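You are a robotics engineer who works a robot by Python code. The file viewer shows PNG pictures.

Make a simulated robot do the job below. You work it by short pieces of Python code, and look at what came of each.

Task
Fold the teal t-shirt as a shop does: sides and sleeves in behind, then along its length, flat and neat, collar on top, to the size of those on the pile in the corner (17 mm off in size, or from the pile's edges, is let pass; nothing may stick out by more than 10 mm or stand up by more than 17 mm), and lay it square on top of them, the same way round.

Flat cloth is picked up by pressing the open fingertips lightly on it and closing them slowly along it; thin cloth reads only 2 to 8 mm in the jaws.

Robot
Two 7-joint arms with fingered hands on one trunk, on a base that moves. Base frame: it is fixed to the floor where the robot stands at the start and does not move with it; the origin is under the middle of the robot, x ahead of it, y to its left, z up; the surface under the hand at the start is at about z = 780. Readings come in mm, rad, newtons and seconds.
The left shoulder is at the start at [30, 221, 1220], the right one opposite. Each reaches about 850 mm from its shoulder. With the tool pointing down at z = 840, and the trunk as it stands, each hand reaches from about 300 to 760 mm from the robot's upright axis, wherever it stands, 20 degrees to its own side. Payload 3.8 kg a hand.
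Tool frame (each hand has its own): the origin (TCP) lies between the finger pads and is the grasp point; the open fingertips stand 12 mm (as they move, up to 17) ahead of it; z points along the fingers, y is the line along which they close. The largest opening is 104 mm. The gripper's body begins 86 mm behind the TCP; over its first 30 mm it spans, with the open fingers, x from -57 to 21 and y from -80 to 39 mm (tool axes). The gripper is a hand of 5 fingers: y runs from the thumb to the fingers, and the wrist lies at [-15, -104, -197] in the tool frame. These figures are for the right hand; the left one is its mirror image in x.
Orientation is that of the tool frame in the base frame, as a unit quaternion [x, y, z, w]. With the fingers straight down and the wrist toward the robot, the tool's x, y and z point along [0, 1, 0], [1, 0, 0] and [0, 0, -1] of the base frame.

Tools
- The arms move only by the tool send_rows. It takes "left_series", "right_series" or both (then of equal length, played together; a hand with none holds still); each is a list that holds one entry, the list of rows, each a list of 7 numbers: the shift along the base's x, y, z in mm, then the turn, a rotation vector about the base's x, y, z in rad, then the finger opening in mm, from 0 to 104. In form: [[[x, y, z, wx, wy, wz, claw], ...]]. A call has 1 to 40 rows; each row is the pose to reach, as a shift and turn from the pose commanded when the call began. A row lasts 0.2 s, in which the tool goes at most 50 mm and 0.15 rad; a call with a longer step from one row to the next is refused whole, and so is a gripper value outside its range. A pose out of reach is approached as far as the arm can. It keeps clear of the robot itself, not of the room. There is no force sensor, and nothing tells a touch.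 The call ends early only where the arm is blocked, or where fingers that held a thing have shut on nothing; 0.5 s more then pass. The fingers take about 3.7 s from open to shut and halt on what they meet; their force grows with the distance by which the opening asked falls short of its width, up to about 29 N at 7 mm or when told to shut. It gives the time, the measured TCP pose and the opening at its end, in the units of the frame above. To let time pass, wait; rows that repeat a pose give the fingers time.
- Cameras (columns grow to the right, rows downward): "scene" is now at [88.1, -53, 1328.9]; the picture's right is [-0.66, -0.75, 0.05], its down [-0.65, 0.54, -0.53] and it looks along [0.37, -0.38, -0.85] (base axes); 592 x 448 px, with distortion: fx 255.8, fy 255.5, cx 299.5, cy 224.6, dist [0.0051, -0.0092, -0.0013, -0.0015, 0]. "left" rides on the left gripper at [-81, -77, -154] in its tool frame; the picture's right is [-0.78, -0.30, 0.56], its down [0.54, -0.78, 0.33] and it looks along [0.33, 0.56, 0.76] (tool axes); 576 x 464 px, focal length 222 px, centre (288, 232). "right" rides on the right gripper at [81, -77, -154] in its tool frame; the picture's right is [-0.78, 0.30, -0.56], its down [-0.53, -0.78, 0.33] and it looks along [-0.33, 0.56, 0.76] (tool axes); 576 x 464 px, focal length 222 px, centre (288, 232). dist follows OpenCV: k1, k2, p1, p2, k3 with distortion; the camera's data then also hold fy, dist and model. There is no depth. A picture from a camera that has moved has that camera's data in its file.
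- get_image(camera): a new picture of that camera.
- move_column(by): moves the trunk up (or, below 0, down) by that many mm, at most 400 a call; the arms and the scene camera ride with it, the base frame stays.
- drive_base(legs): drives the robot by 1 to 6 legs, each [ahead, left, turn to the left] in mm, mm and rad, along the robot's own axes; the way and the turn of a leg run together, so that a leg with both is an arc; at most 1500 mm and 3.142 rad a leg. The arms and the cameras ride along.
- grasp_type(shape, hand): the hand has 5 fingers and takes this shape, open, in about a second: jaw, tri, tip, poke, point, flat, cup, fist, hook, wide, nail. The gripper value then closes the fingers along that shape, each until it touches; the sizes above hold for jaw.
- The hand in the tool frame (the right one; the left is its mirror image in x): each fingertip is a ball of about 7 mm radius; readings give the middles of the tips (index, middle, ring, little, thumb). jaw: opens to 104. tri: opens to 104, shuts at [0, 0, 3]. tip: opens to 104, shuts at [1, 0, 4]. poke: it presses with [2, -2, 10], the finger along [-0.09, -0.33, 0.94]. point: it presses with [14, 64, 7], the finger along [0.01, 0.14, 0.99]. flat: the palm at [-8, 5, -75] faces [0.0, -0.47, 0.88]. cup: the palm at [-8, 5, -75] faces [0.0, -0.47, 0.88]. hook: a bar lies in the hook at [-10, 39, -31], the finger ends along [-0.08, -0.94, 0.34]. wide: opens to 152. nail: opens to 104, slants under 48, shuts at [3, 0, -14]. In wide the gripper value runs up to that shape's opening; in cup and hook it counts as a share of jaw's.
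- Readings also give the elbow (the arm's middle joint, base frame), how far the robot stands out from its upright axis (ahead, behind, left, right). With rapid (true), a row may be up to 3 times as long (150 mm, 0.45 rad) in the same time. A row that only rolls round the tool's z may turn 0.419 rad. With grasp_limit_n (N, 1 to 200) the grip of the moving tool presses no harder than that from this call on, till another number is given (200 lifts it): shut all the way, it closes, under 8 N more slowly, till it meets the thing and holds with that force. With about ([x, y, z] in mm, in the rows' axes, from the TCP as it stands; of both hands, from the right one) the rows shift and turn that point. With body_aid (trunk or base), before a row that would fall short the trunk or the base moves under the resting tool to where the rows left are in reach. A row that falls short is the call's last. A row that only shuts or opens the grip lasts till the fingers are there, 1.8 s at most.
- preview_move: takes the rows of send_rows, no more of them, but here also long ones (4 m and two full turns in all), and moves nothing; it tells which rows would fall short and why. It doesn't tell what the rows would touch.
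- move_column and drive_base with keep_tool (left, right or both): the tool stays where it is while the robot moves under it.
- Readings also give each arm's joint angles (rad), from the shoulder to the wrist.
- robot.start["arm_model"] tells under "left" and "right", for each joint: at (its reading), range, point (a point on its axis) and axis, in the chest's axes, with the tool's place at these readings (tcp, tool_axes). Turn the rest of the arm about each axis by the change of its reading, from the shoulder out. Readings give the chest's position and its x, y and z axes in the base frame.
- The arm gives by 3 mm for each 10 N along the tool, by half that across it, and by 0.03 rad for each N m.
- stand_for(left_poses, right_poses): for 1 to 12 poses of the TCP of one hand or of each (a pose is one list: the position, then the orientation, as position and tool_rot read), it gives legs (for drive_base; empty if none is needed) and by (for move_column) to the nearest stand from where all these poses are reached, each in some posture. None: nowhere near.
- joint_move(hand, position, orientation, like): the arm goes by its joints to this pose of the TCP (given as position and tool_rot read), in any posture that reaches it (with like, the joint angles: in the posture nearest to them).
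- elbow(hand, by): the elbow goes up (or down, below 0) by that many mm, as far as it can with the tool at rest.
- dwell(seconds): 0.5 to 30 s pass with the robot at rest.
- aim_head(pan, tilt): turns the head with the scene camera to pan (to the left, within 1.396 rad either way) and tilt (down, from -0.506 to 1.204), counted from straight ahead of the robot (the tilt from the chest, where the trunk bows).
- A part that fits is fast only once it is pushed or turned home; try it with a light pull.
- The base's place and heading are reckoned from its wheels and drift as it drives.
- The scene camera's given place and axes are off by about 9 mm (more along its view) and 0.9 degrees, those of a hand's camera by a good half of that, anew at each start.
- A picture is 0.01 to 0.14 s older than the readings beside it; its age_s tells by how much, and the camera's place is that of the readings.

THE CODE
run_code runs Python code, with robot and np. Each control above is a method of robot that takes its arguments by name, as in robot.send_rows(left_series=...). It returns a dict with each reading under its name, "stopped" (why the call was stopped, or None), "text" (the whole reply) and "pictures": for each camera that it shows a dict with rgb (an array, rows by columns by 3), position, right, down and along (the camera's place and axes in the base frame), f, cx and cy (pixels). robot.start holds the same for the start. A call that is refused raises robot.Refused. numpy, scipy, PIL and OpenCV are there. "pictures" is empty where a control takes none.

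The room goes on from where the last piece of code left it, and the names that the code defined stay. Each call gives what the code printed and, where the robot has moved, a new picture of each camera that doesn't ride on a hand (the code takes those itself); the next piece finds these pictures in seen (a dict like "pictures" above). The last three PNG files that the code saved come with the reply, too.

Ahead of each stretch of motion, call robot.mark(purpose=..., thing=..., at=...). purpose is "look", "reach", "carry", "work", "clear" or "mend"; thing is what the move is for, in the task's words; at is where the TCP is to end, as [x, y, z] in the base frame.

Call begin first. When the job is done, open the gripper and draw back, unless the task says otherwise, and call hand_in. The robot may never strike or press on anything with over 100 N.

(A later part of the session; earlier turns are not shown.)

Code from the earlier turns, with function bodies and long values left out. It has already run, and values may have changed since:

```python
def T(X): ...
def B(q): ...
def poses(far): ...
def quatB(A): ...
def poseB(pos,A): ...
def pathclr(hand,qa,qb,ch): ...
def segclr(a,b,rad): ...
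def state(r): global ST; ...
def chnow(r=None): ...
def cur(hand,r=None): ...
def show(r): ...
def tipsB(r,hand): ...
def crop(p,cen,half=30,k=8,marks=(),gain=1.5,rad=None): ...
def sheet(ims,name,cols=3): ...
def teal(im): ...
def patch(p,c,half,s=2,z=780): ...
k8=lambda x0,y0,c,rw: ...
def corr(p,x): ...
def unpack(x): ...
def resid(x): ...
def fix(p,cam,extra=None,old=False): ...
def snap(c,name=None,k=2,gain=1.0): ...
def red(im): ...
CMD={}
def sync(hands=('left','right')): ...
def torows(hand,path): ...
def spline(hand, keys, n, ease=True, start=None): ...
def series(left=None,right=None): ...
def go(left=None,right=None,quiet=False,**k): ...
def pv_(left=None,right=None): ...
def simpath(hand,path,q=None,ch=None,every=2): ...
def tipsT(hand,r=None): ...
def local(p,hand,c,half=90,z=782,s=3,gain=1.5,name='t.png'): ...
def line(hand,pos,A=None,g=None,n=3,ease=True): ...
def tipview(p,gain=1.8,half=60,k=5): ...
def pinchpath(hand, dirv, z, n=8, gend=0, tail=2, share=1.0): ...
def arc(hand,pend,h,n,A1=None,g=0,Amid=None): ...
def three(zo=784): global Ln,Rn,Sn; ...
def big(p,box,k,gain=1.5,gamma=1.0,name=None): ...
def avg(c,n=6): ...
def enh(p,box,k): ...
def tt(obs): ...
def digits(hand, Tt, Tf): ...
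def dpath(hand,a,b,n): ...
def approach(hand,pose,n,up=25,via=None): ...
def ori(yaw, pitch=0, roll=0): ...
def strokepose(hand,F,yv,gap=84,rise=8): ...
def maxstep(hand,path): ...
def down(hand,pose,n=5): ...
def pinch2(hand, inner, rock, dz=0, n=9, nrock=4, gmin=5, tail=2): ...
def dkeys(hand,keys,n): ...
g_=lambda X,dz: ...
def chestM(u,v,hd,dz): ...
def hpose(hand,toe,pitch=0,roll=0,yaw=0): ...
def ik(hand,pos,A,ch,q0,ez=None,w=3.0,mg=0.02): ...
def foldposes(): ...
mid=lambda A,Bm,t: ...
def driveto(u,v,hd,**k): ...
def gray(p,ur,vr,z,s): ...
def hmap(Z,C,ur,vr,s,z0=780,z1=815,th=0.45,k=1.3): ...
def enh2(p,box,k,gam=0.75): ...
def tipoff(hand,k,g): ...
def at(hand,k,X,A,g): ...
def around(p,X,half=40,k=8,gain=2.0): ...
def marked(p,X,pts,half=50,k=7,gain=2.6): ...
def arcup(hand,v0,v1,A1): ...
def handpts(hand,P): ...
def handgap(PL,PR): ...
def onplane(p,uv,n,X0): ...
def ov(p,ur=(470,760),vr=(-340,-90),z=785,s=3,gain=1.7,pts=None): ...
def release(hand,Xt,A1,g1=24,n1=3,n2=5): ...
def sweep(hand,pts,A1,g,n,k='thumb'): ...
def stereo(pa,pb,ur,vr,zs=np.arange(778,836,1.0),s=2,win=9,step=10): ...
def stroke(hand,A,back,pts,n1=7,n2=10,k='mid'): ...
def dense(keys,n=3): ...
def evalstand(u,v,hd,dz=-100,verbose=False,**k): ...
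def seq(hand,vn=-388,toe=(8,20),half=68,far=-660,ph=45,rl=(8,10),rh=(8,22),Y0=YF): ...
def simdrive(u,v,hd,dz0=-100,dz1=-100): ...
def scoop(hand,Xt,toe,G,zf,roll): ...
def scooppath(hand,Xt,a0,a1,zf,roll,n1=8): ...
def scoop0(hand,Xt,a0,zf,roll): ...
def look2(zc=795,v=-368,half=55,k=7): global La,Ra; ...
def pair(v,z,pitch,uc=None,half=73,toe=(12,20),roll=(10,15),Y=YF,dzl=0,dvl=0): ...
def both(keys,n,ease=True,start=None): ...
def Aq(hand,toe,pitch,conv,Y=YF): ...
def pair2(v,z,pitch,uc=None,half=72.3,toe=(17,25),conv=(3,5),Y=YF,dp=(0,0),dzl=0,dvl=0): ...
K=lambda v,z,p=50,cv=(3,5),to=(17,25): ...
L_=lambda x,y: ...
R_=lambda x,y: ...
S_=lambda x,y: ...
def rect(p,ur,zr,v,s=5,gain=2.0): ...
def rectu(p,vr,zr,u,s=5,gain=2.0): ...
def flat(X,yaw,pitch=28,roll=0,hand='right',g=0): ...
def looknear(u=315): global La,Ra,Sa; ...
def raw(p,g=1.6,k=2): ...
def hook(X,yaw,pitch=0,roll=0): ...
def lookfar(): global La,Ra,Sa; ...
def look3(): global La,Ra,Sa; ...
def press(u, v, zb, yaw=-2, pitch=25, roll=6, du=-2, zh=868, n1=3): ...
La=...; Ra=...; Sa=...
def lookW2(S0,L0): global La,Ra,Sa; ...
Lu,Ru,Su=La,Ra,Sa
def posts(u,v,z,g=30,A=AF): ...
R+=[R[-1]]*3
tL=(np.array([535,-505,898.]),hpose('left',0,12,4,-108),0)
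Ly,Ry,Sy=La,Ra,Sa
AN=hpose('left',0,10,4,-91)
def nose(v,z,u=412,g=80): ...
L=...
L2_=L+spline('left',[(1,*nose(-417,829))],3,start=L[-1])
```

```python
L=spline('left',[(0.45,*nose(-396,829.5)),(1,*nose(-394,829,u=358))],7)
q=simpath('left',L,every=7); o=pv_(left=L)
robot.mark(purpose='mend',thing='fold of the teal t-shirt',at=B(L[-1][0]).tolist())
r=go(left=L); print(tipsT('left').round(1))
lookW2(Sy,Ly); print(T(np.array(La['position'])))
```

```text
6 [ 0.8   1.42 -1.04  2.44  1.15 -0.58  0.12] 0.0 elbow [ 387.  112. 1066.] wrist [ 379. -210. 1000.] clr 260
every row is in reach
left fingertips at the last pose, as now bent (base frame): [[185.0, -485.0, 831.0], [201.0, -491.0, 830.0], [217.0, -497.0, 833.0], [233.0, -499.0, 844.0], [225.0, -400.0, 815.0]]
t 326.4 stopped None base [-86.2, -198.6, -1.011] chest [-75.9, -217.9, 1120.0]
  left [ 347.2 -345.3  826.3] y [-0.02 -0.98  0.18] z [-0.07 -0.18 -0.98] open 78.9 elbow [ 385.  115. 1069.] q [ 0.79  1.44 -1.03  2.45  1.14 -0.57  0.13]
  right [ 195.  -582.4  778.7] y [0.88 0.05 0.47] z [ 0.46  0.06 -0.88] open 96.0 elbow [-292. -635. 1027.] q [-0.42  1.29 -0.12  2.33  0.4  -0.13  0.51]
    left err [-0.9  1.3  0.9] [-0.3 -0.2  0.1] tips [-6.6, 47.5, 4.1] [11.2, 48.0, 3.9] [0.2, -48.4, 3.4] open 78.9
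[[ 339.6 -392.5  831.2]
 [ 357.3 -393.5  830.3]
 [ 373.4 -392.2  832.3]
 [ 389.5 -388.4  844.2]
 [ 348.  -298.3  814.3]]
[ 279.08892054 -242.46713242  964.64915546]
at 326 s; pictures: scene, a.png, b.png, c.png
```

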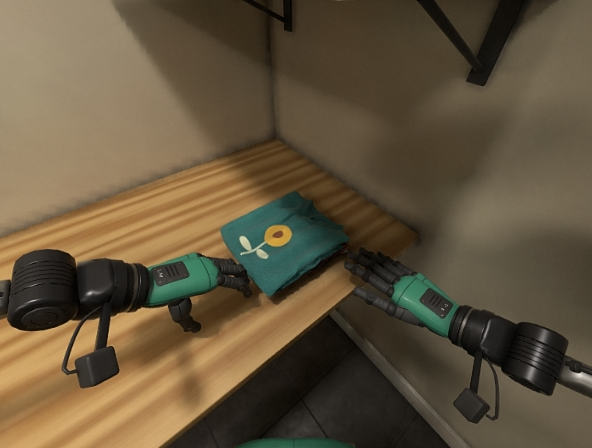

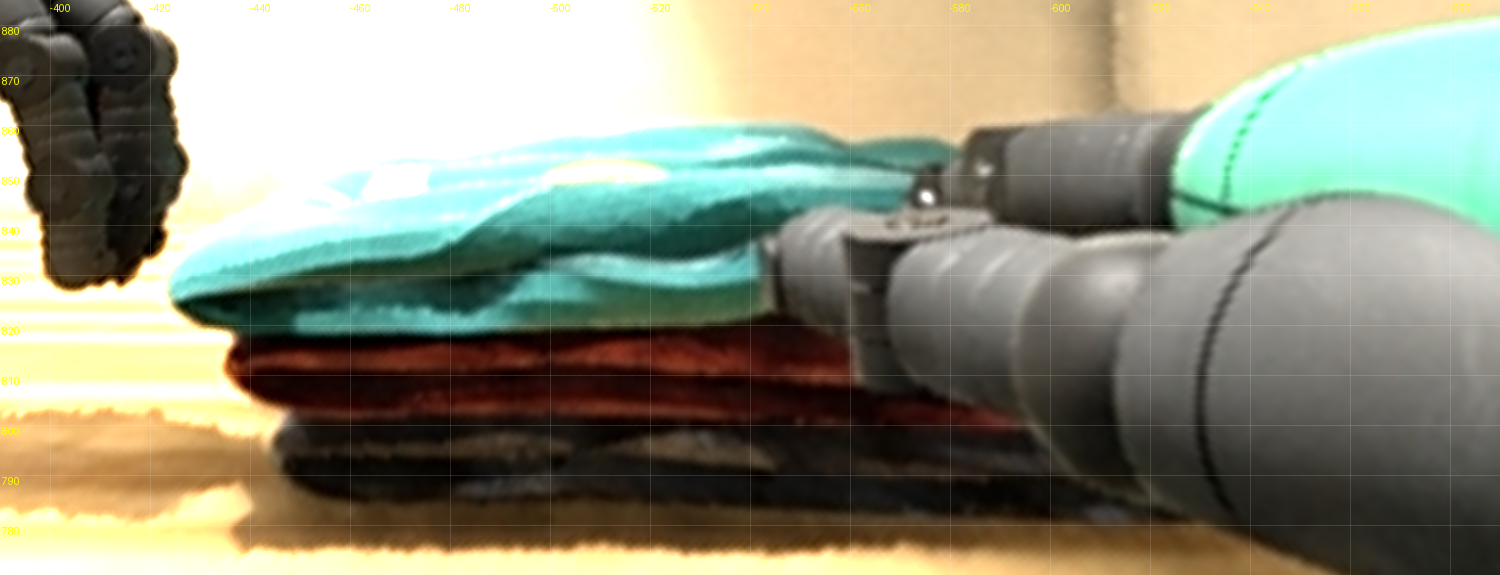

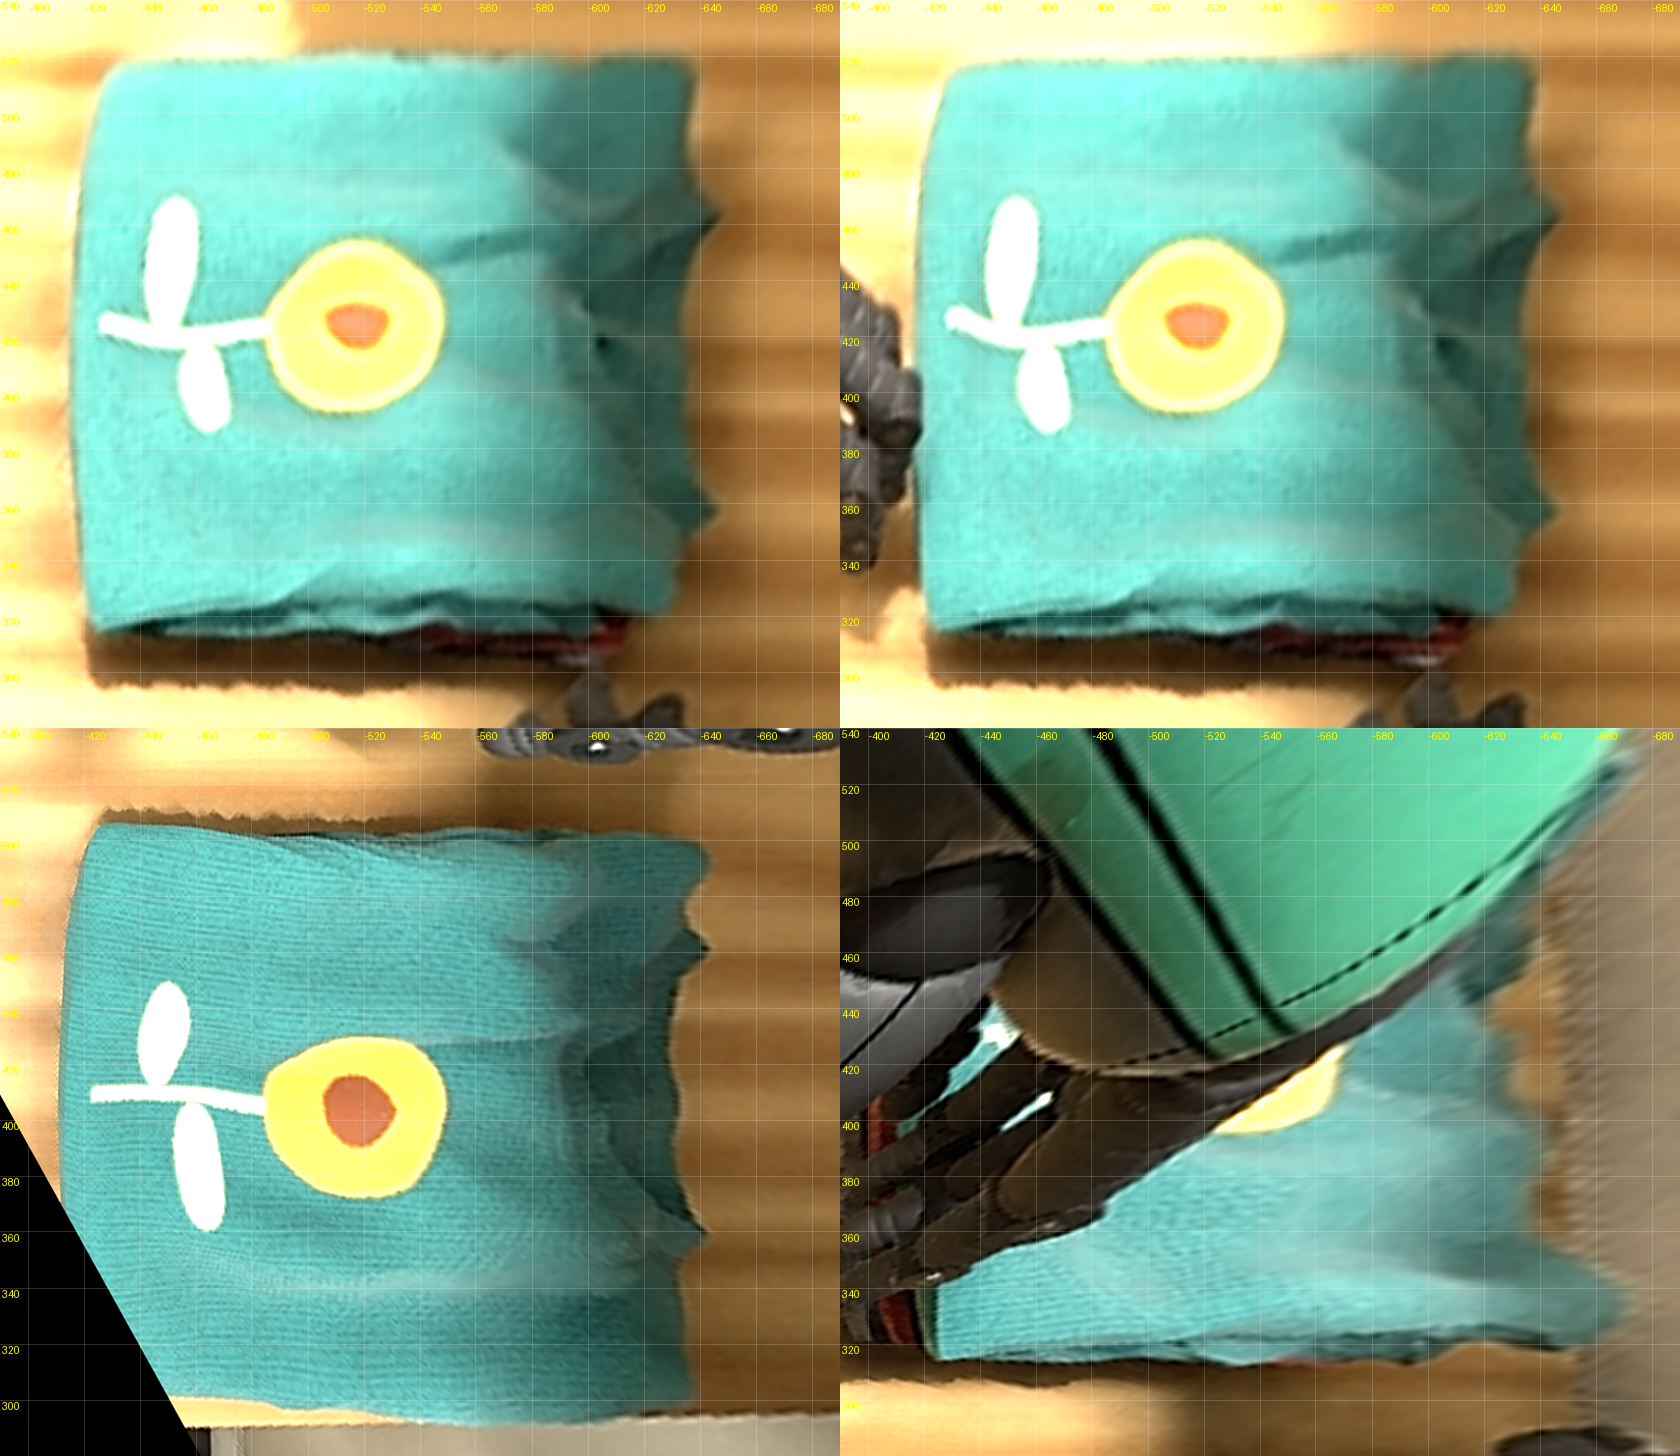

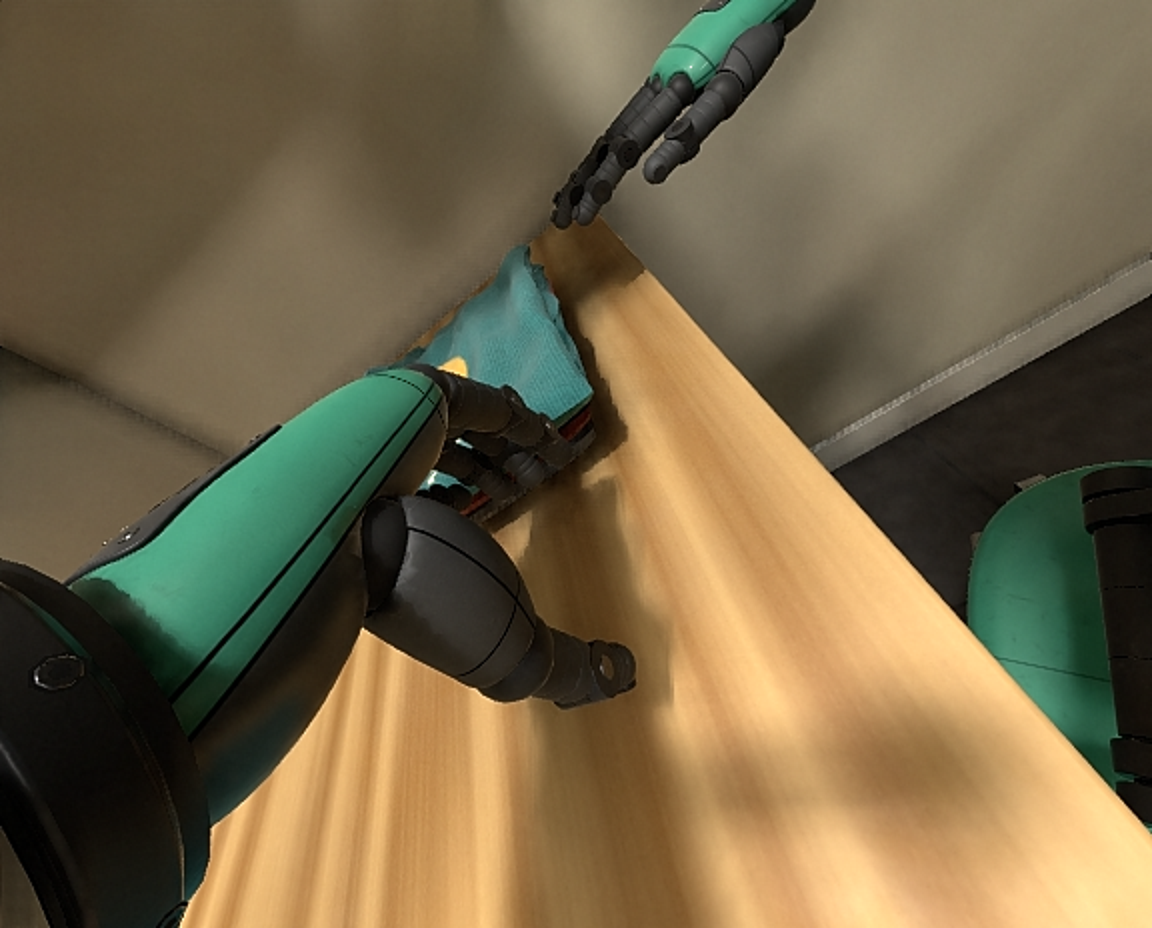

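```python
tL=(np.array([500,-300,895.]),hpose('left',0,10,2,-88),104)
pl,Al,_=CMD['left']
L=spline('left',[(0.35,pl+[22,18,32],Al,92),(1,*tL)],8)
tR=flat((262,-592,850),0,31,2); R=spline('right',[(1,tR[0],tR[1],104)],8); R=[(p,A,104) for p,A,g in R]
print(maxstep('left',L),maxstep('right',R)); q=simpath('left',L); q=simpath('right',R,every=4); o=pv_(left=L,right=R)
if 'every row is in reach' in o['text']:
    robot.mark(purpose='clear',thing='teal t-shirt',at=B(tL[0]).tolist())
    r=go(left=L,right=R)
    lookW2(Sy,Ly); print(T(np.array(La['position'])),T(np.array(Ra['position'])))
```

```text
(np.float64(32.9), 0.016) (np.float64(2.2), 0.011)
1 [ 0.82  1.5  -1.    2.46  1.3  -0.57  0.03] 0.0 elbow [ 380.  123. 1087.] wrist [ 389. -200. 1020.] clr 253
3 [ 0.87  1.59 -0.96  2.42  1.55 -0.57 -0.15] 0.0 elbow [ 370.  134. 1110.] wrist [ 416. -185. 1043.] clr 241
5 [ 0.91  1.62 -0.92  2.28  1.8  -0.63 -0.38] 0.0 elbow [ 367.  137. 1118.] wrist [ 468. -171. 1061.] clr 232
7 [ 0.94  1.57 -0.89  2.11  1.92 -0.71 -0.53] 0.0 elbow [ 373.  131. 1110.] wrist [ 517. -162. 1070.] clr 229
3 [-0.54  1.23 -0.03  2.34  0.37 -0.1   0.5 ] 0.0 elbow [-305. -619. 1020.] wrist [   1. -609.  898.] clr 141
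7 [-0.63  1.17  0.04  2.35  0.34 -0.08  0.48] 0.0 elbow [-317. -603. 1013.] wrist [ -10. -603.  894.] clr 157
every row is in reach
left fingertips at the last pose, as now bent (base frame): [[345.0, -494.0, 901.0], [362.0, -500.0, 900.0], [378.0, -504.0, 903.0], [394.0, -505.0, 915.0], [381.0, -407.0, 885.0]]
right fingertips at the last pose, as now bent (base frame): [[41.0, -620.0, 850.0], [44.0, -644.0, 851.0], [28.0, -663.0, 852.0], [-4.0, -675.0, 844.0], [7.0, -579.0, 850.0]]
t 328.6 stopped None base [-86.2, -198.6, -1.011] chest [-76.0, -217.7, 1120.0]
  left [ 499.1 -299.   895.8] y [ 0.03 -0.98  0.18] z [-0.03 -0.18 -0.98] open 97.6 elbow [ 372.  132. 1111.] q [ 0.92  1.58 -0.87  2.11  1.94 -0.72 -0.55]
  right [ 180.6 -579.3  779. ] y [0.86 0.   0.51] z [ 0.51  0.03 -0.86] open 96.0 elbow [-317. -602. 1013.] q [-0.63  1.17  0.04  2.36  0.34 -0.1   0.48]
    left err [-0.9  1.   0.8] [-0.3  0.3 -0.3] tips [-6.4, 54.2, 3.3] [11.2, 58.7, 4.4] [-0.2, -59.7, 1.0] open 97.6
    right err [-0.4  1.4 -0. ] [-0.1  0.3 -0. ] tips [11.1, 96.3, -24.0] [-9.8, 107.2, -20.1] [40.2, 56.9, -47.5] open 96.0
[ 421.9301015  -200.27942643 1032.07431253] [  34.69446904 -502.14631121  871.96712856]
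at 330 s; pictures: scene, a.png, b.png, c.png
```

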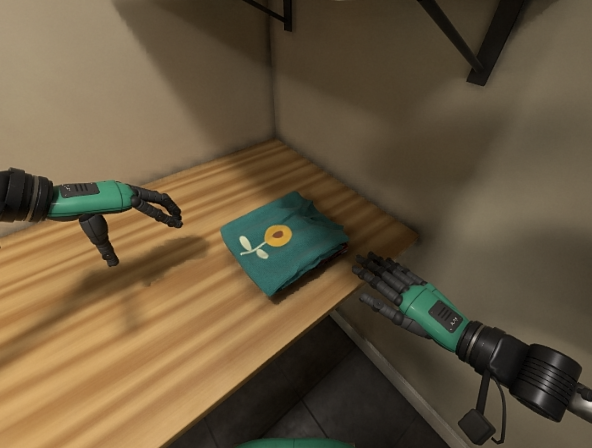

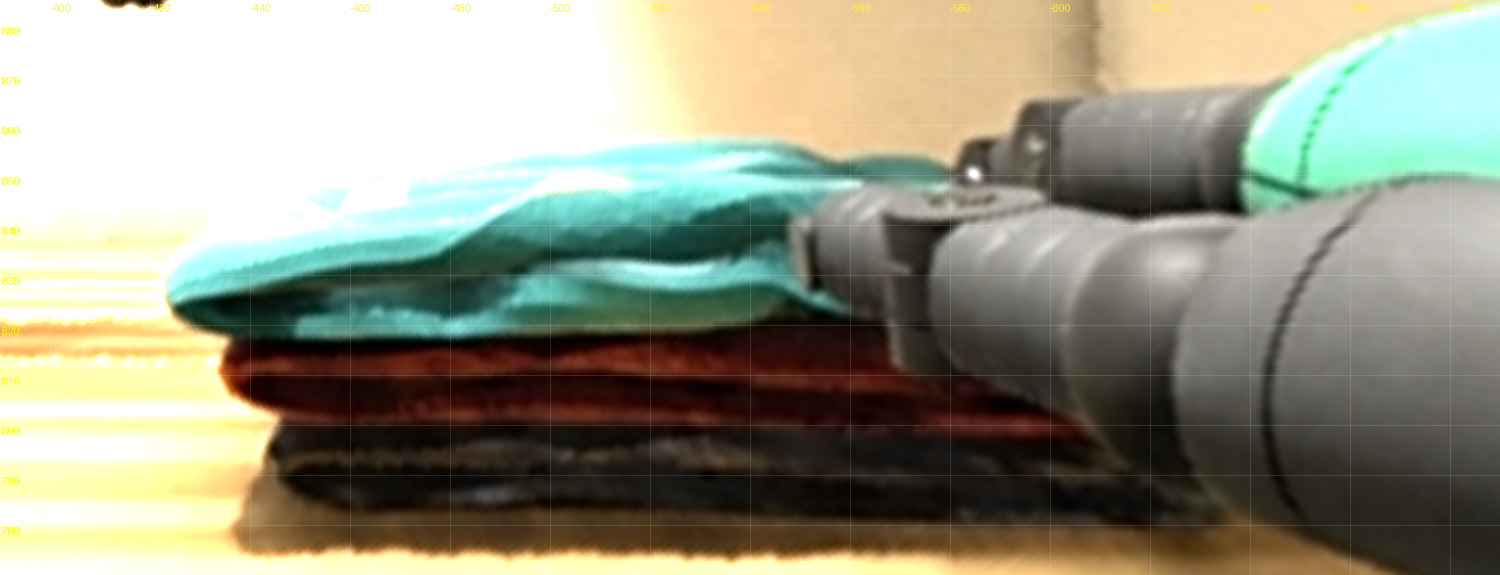

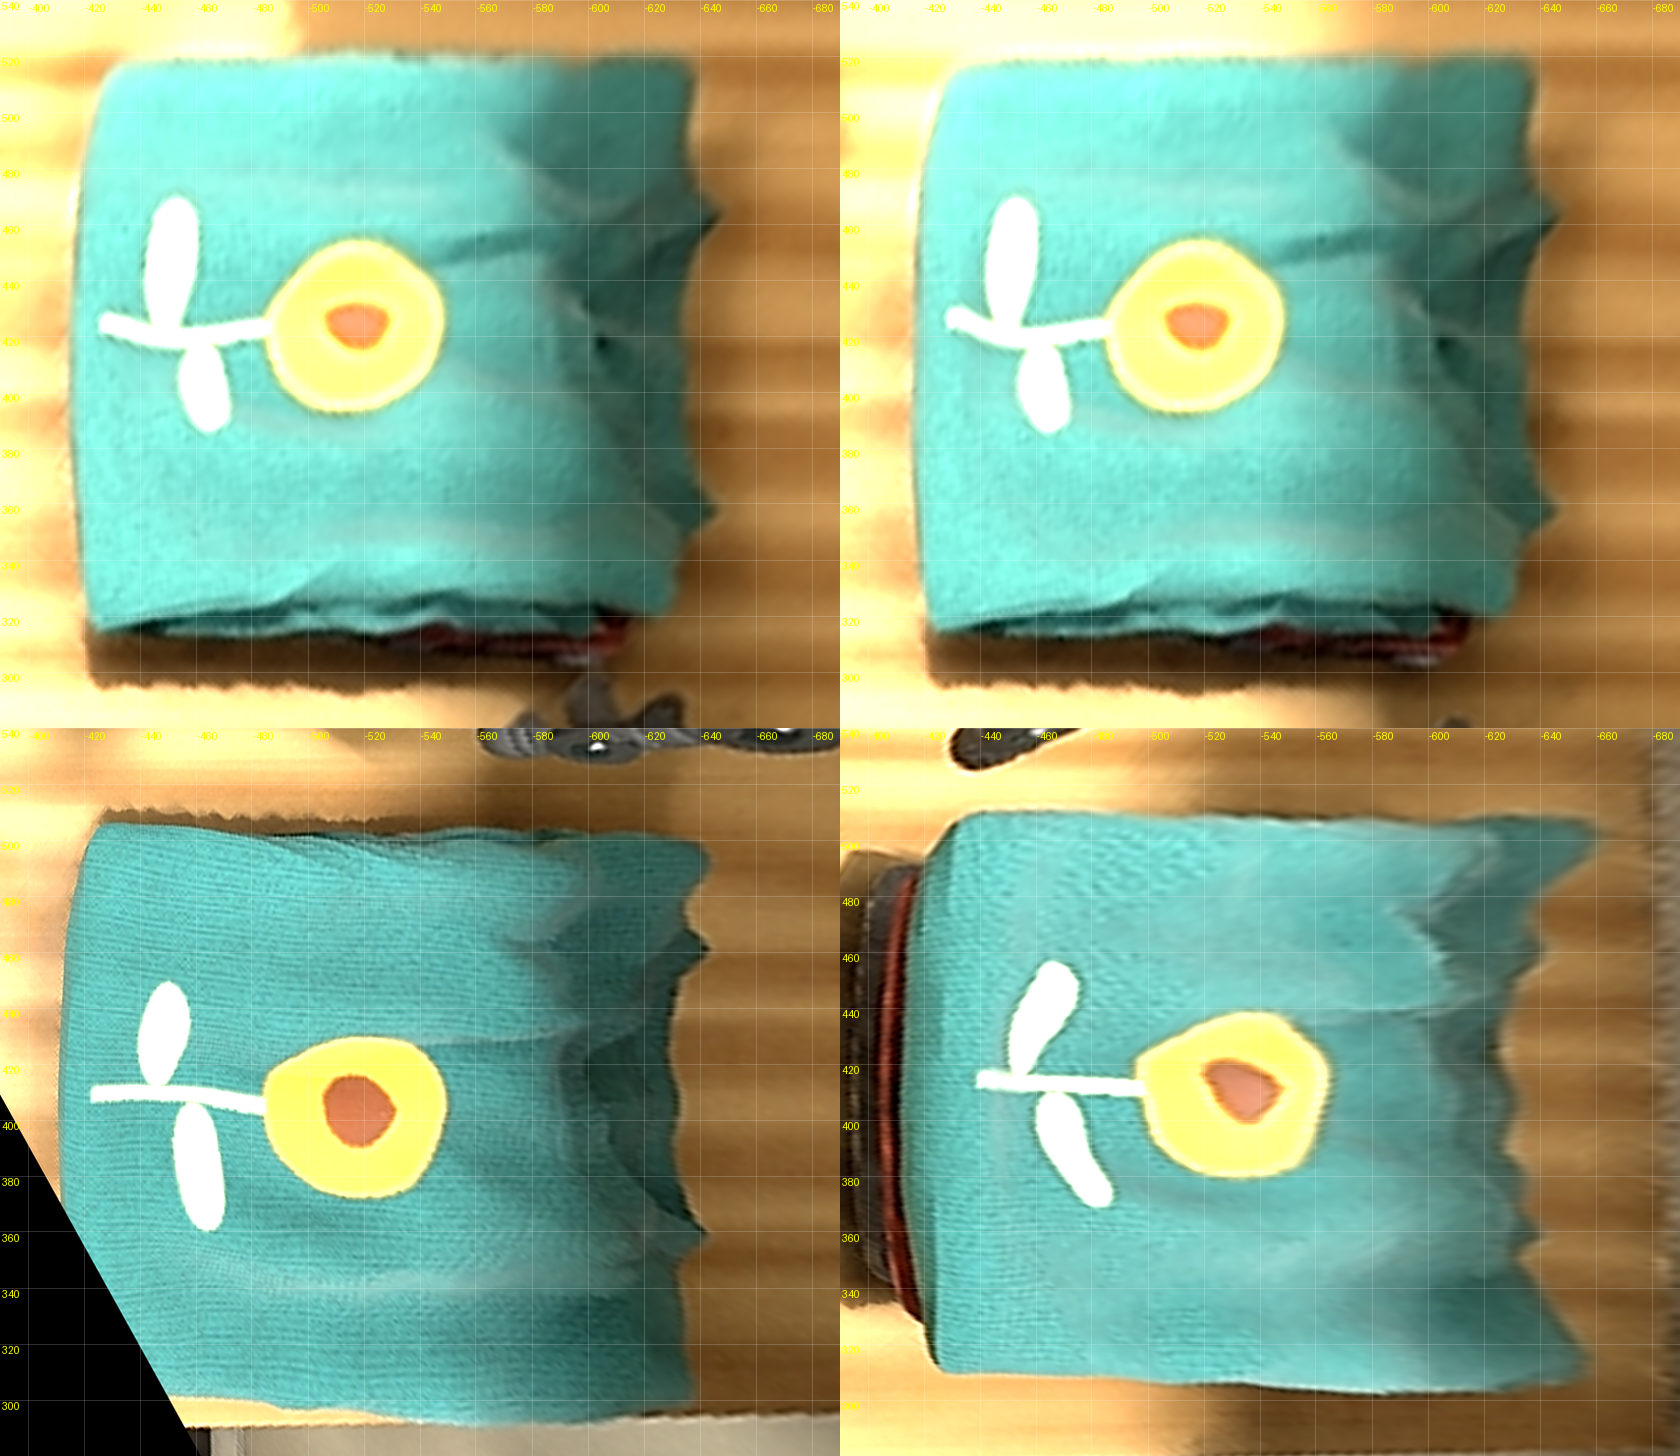

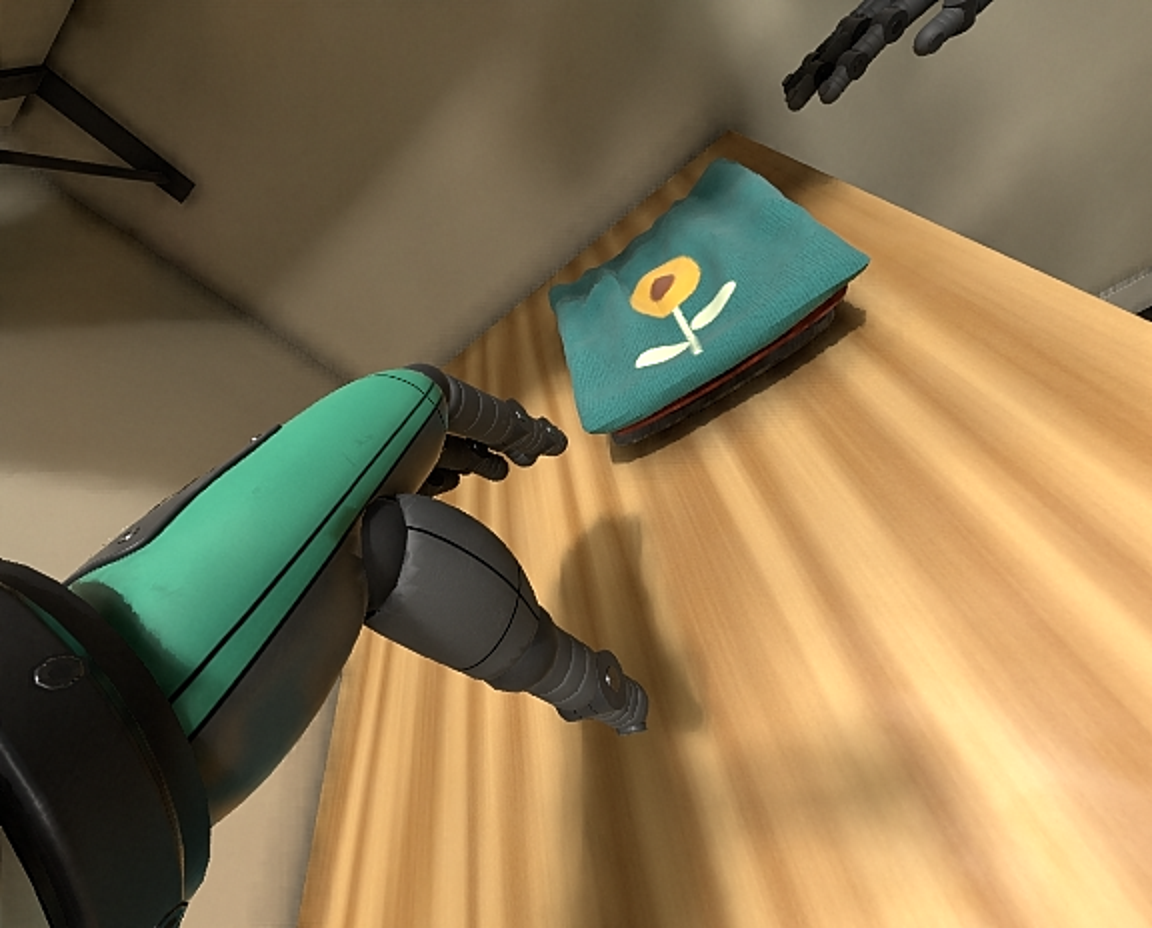

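```python
robot.mark(purpose='clear', thing='teal t-shirt', at=[499,-299,996])
r=robot.move_column(by=100)
print(r['stopped']); print(r['text'][:1500])
from PIL import Image
for c in ['scene','left','right']:
    g=robot.get_image(camera=c)
    p=g['pictures'][c]
    Image.fromarray(p['rgb']).resize((p['rgb'].shape[1]*2,p['rgb'].shape[0]*2),Image.LANCZOS).save(f'fin_{c}.png')
```

```text
None
time: 331.8
left_position: [367.0, -451.6, 994.7]
left_tool_rot: [0.984, -0.156, -0.03, 0.087]
left_opening: 97.6
left_shape: jaw
left_fingertips: [[-6.4, 54.2, 3.3], [11.2, 58.7, 4.4], [28.0, 58.5, 1.2], [42.8, 56.0, -17.8], [-0.2, -59.7, 1.0]]
left_joint angles: [0.583, 1.419, -0.597, 2.002, 1.817, -0.806, -0.511]
left_elbow: [386.0, 0.2, 1179.1]
right_position: [-28.4, -606.8, 878.6]
right_tool_rot: [0.787, 0.556, 0.165, 0.211]
right_opening: 96.0
right_shape: flat
right_fingertips: [[11.1, 96.3, -24.0], [-9.8, 107.2, -20.1], [-32.2, 99.5, -26.0], [-53.7, 73.1, -32.8], [40.2, 56.9, -47.5]]
right_joint angles: [-0.473, 1.189, -0.169, 2.267, 0.372, -0.099, 0.483]
right_elbow: [-505.0, -455.9, 1108.1]
trunk travel left (down, up): [-294.0, 162.0]
robot x, y, heading: [-86.2, -198.6, -1.011]
stands out: [530.0, 350.0, 580.0, 570.0]
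chest position: [-92.3, -191.5, 1222.9]
chest axes: [[0.5277, -0.8464, -0.0711], [0.8486, 0.5291, 0.0], [0.0376, -0.0603, 0.9975]]
head pan, tilt: [0.002, 0.62]
at 333 s; pictures: scene, fin_scene.png, fin_left.png, fin_right.png
```

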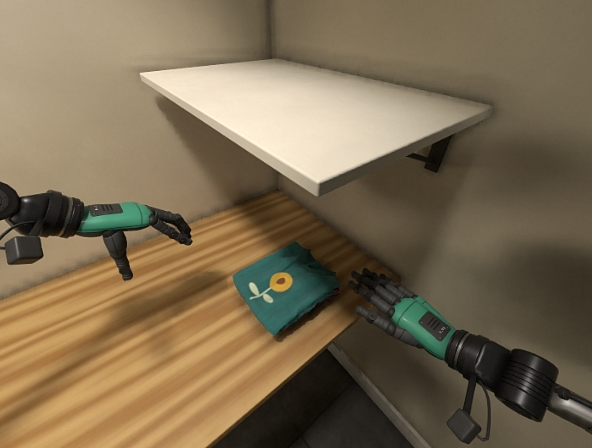

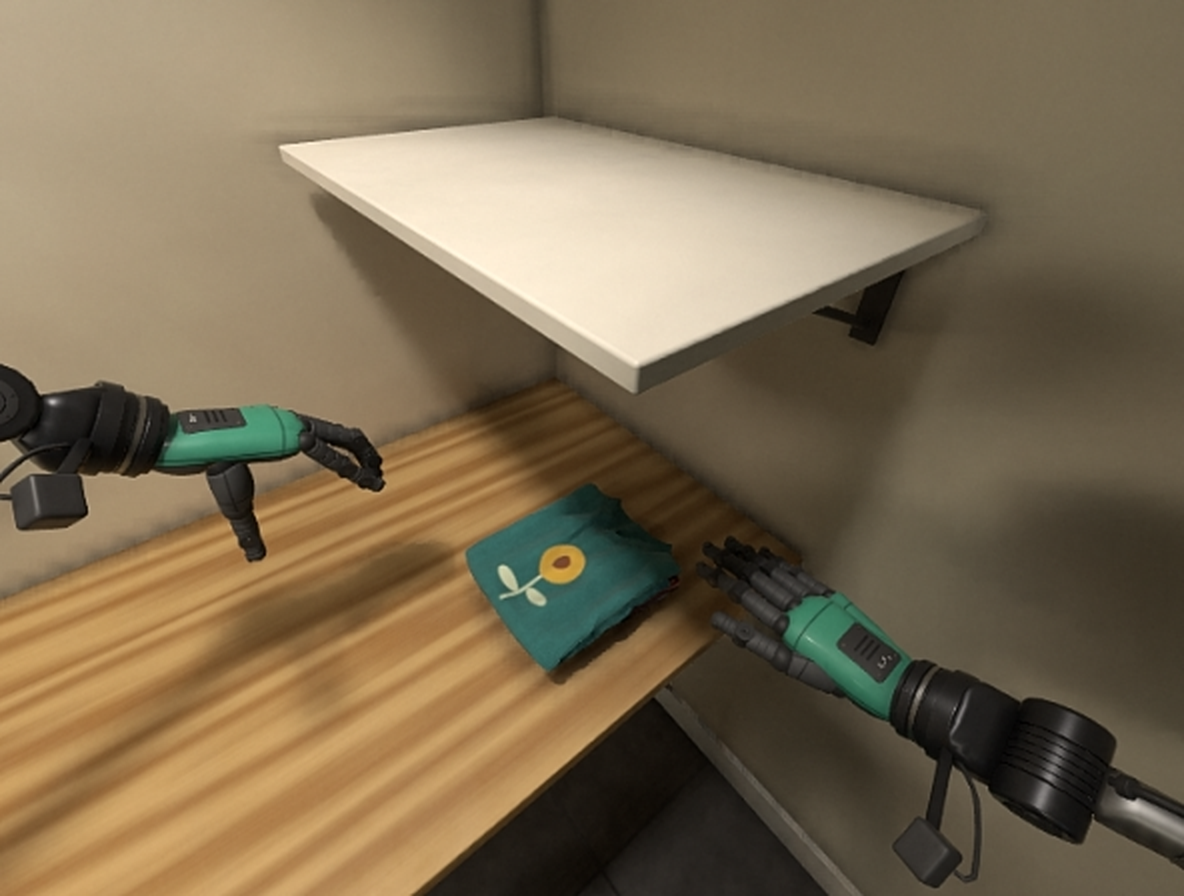

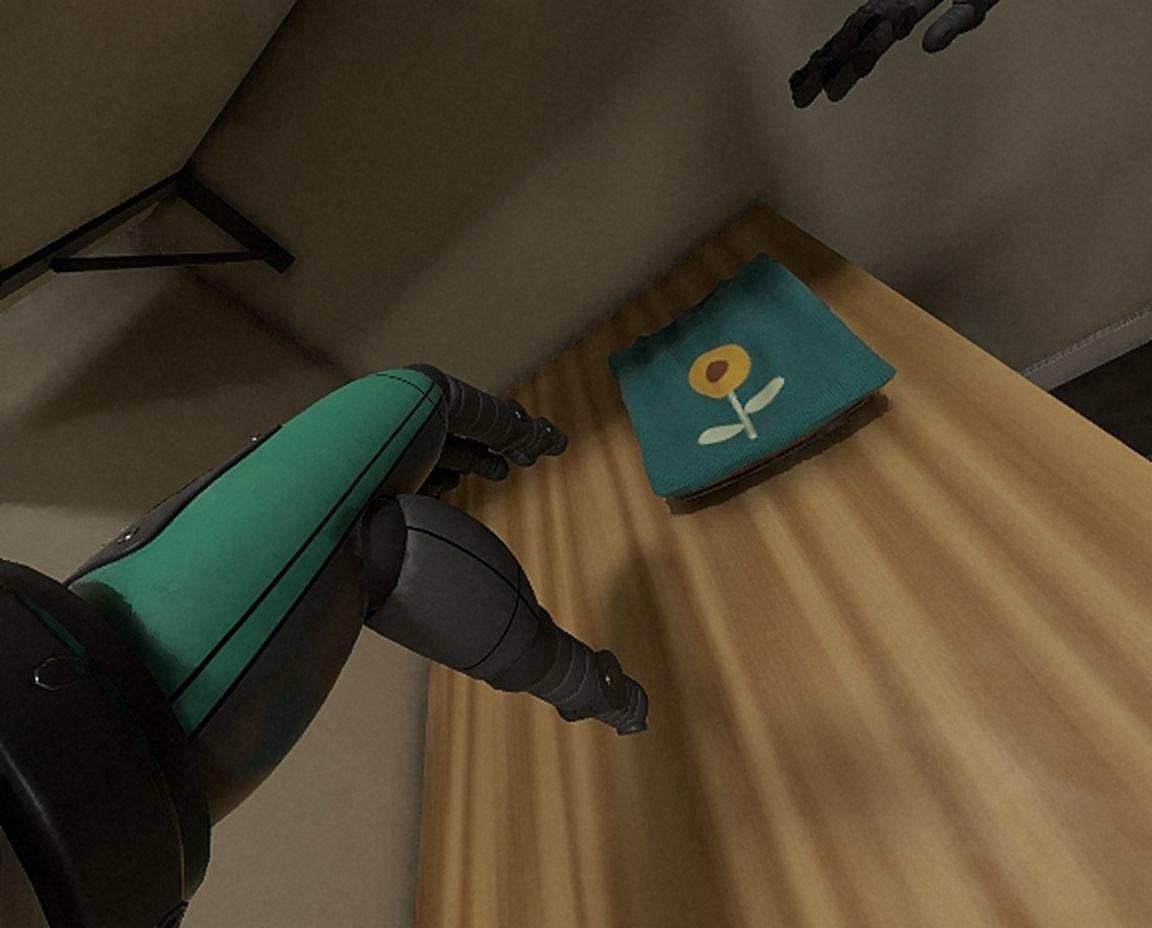

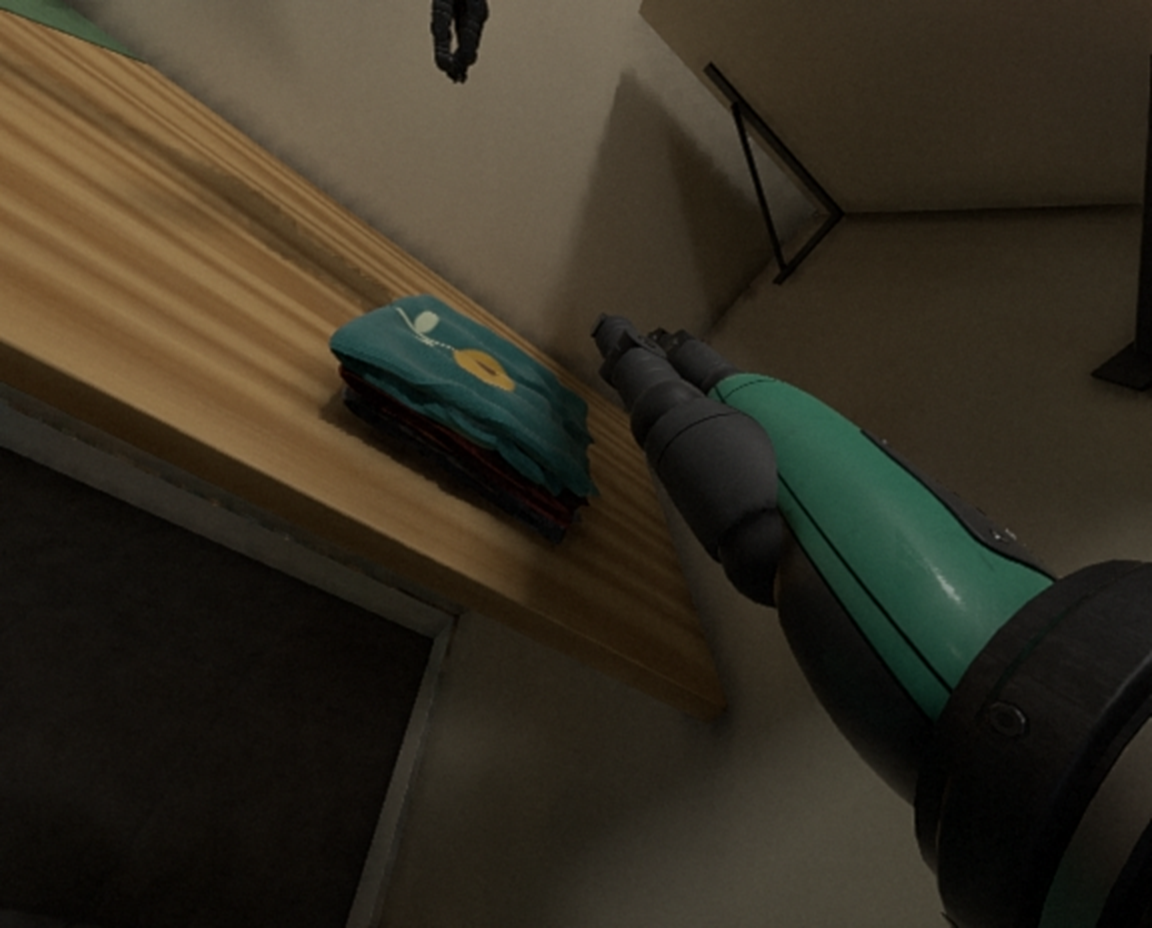

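Request:
hand_in()

```text
Handed in.
```

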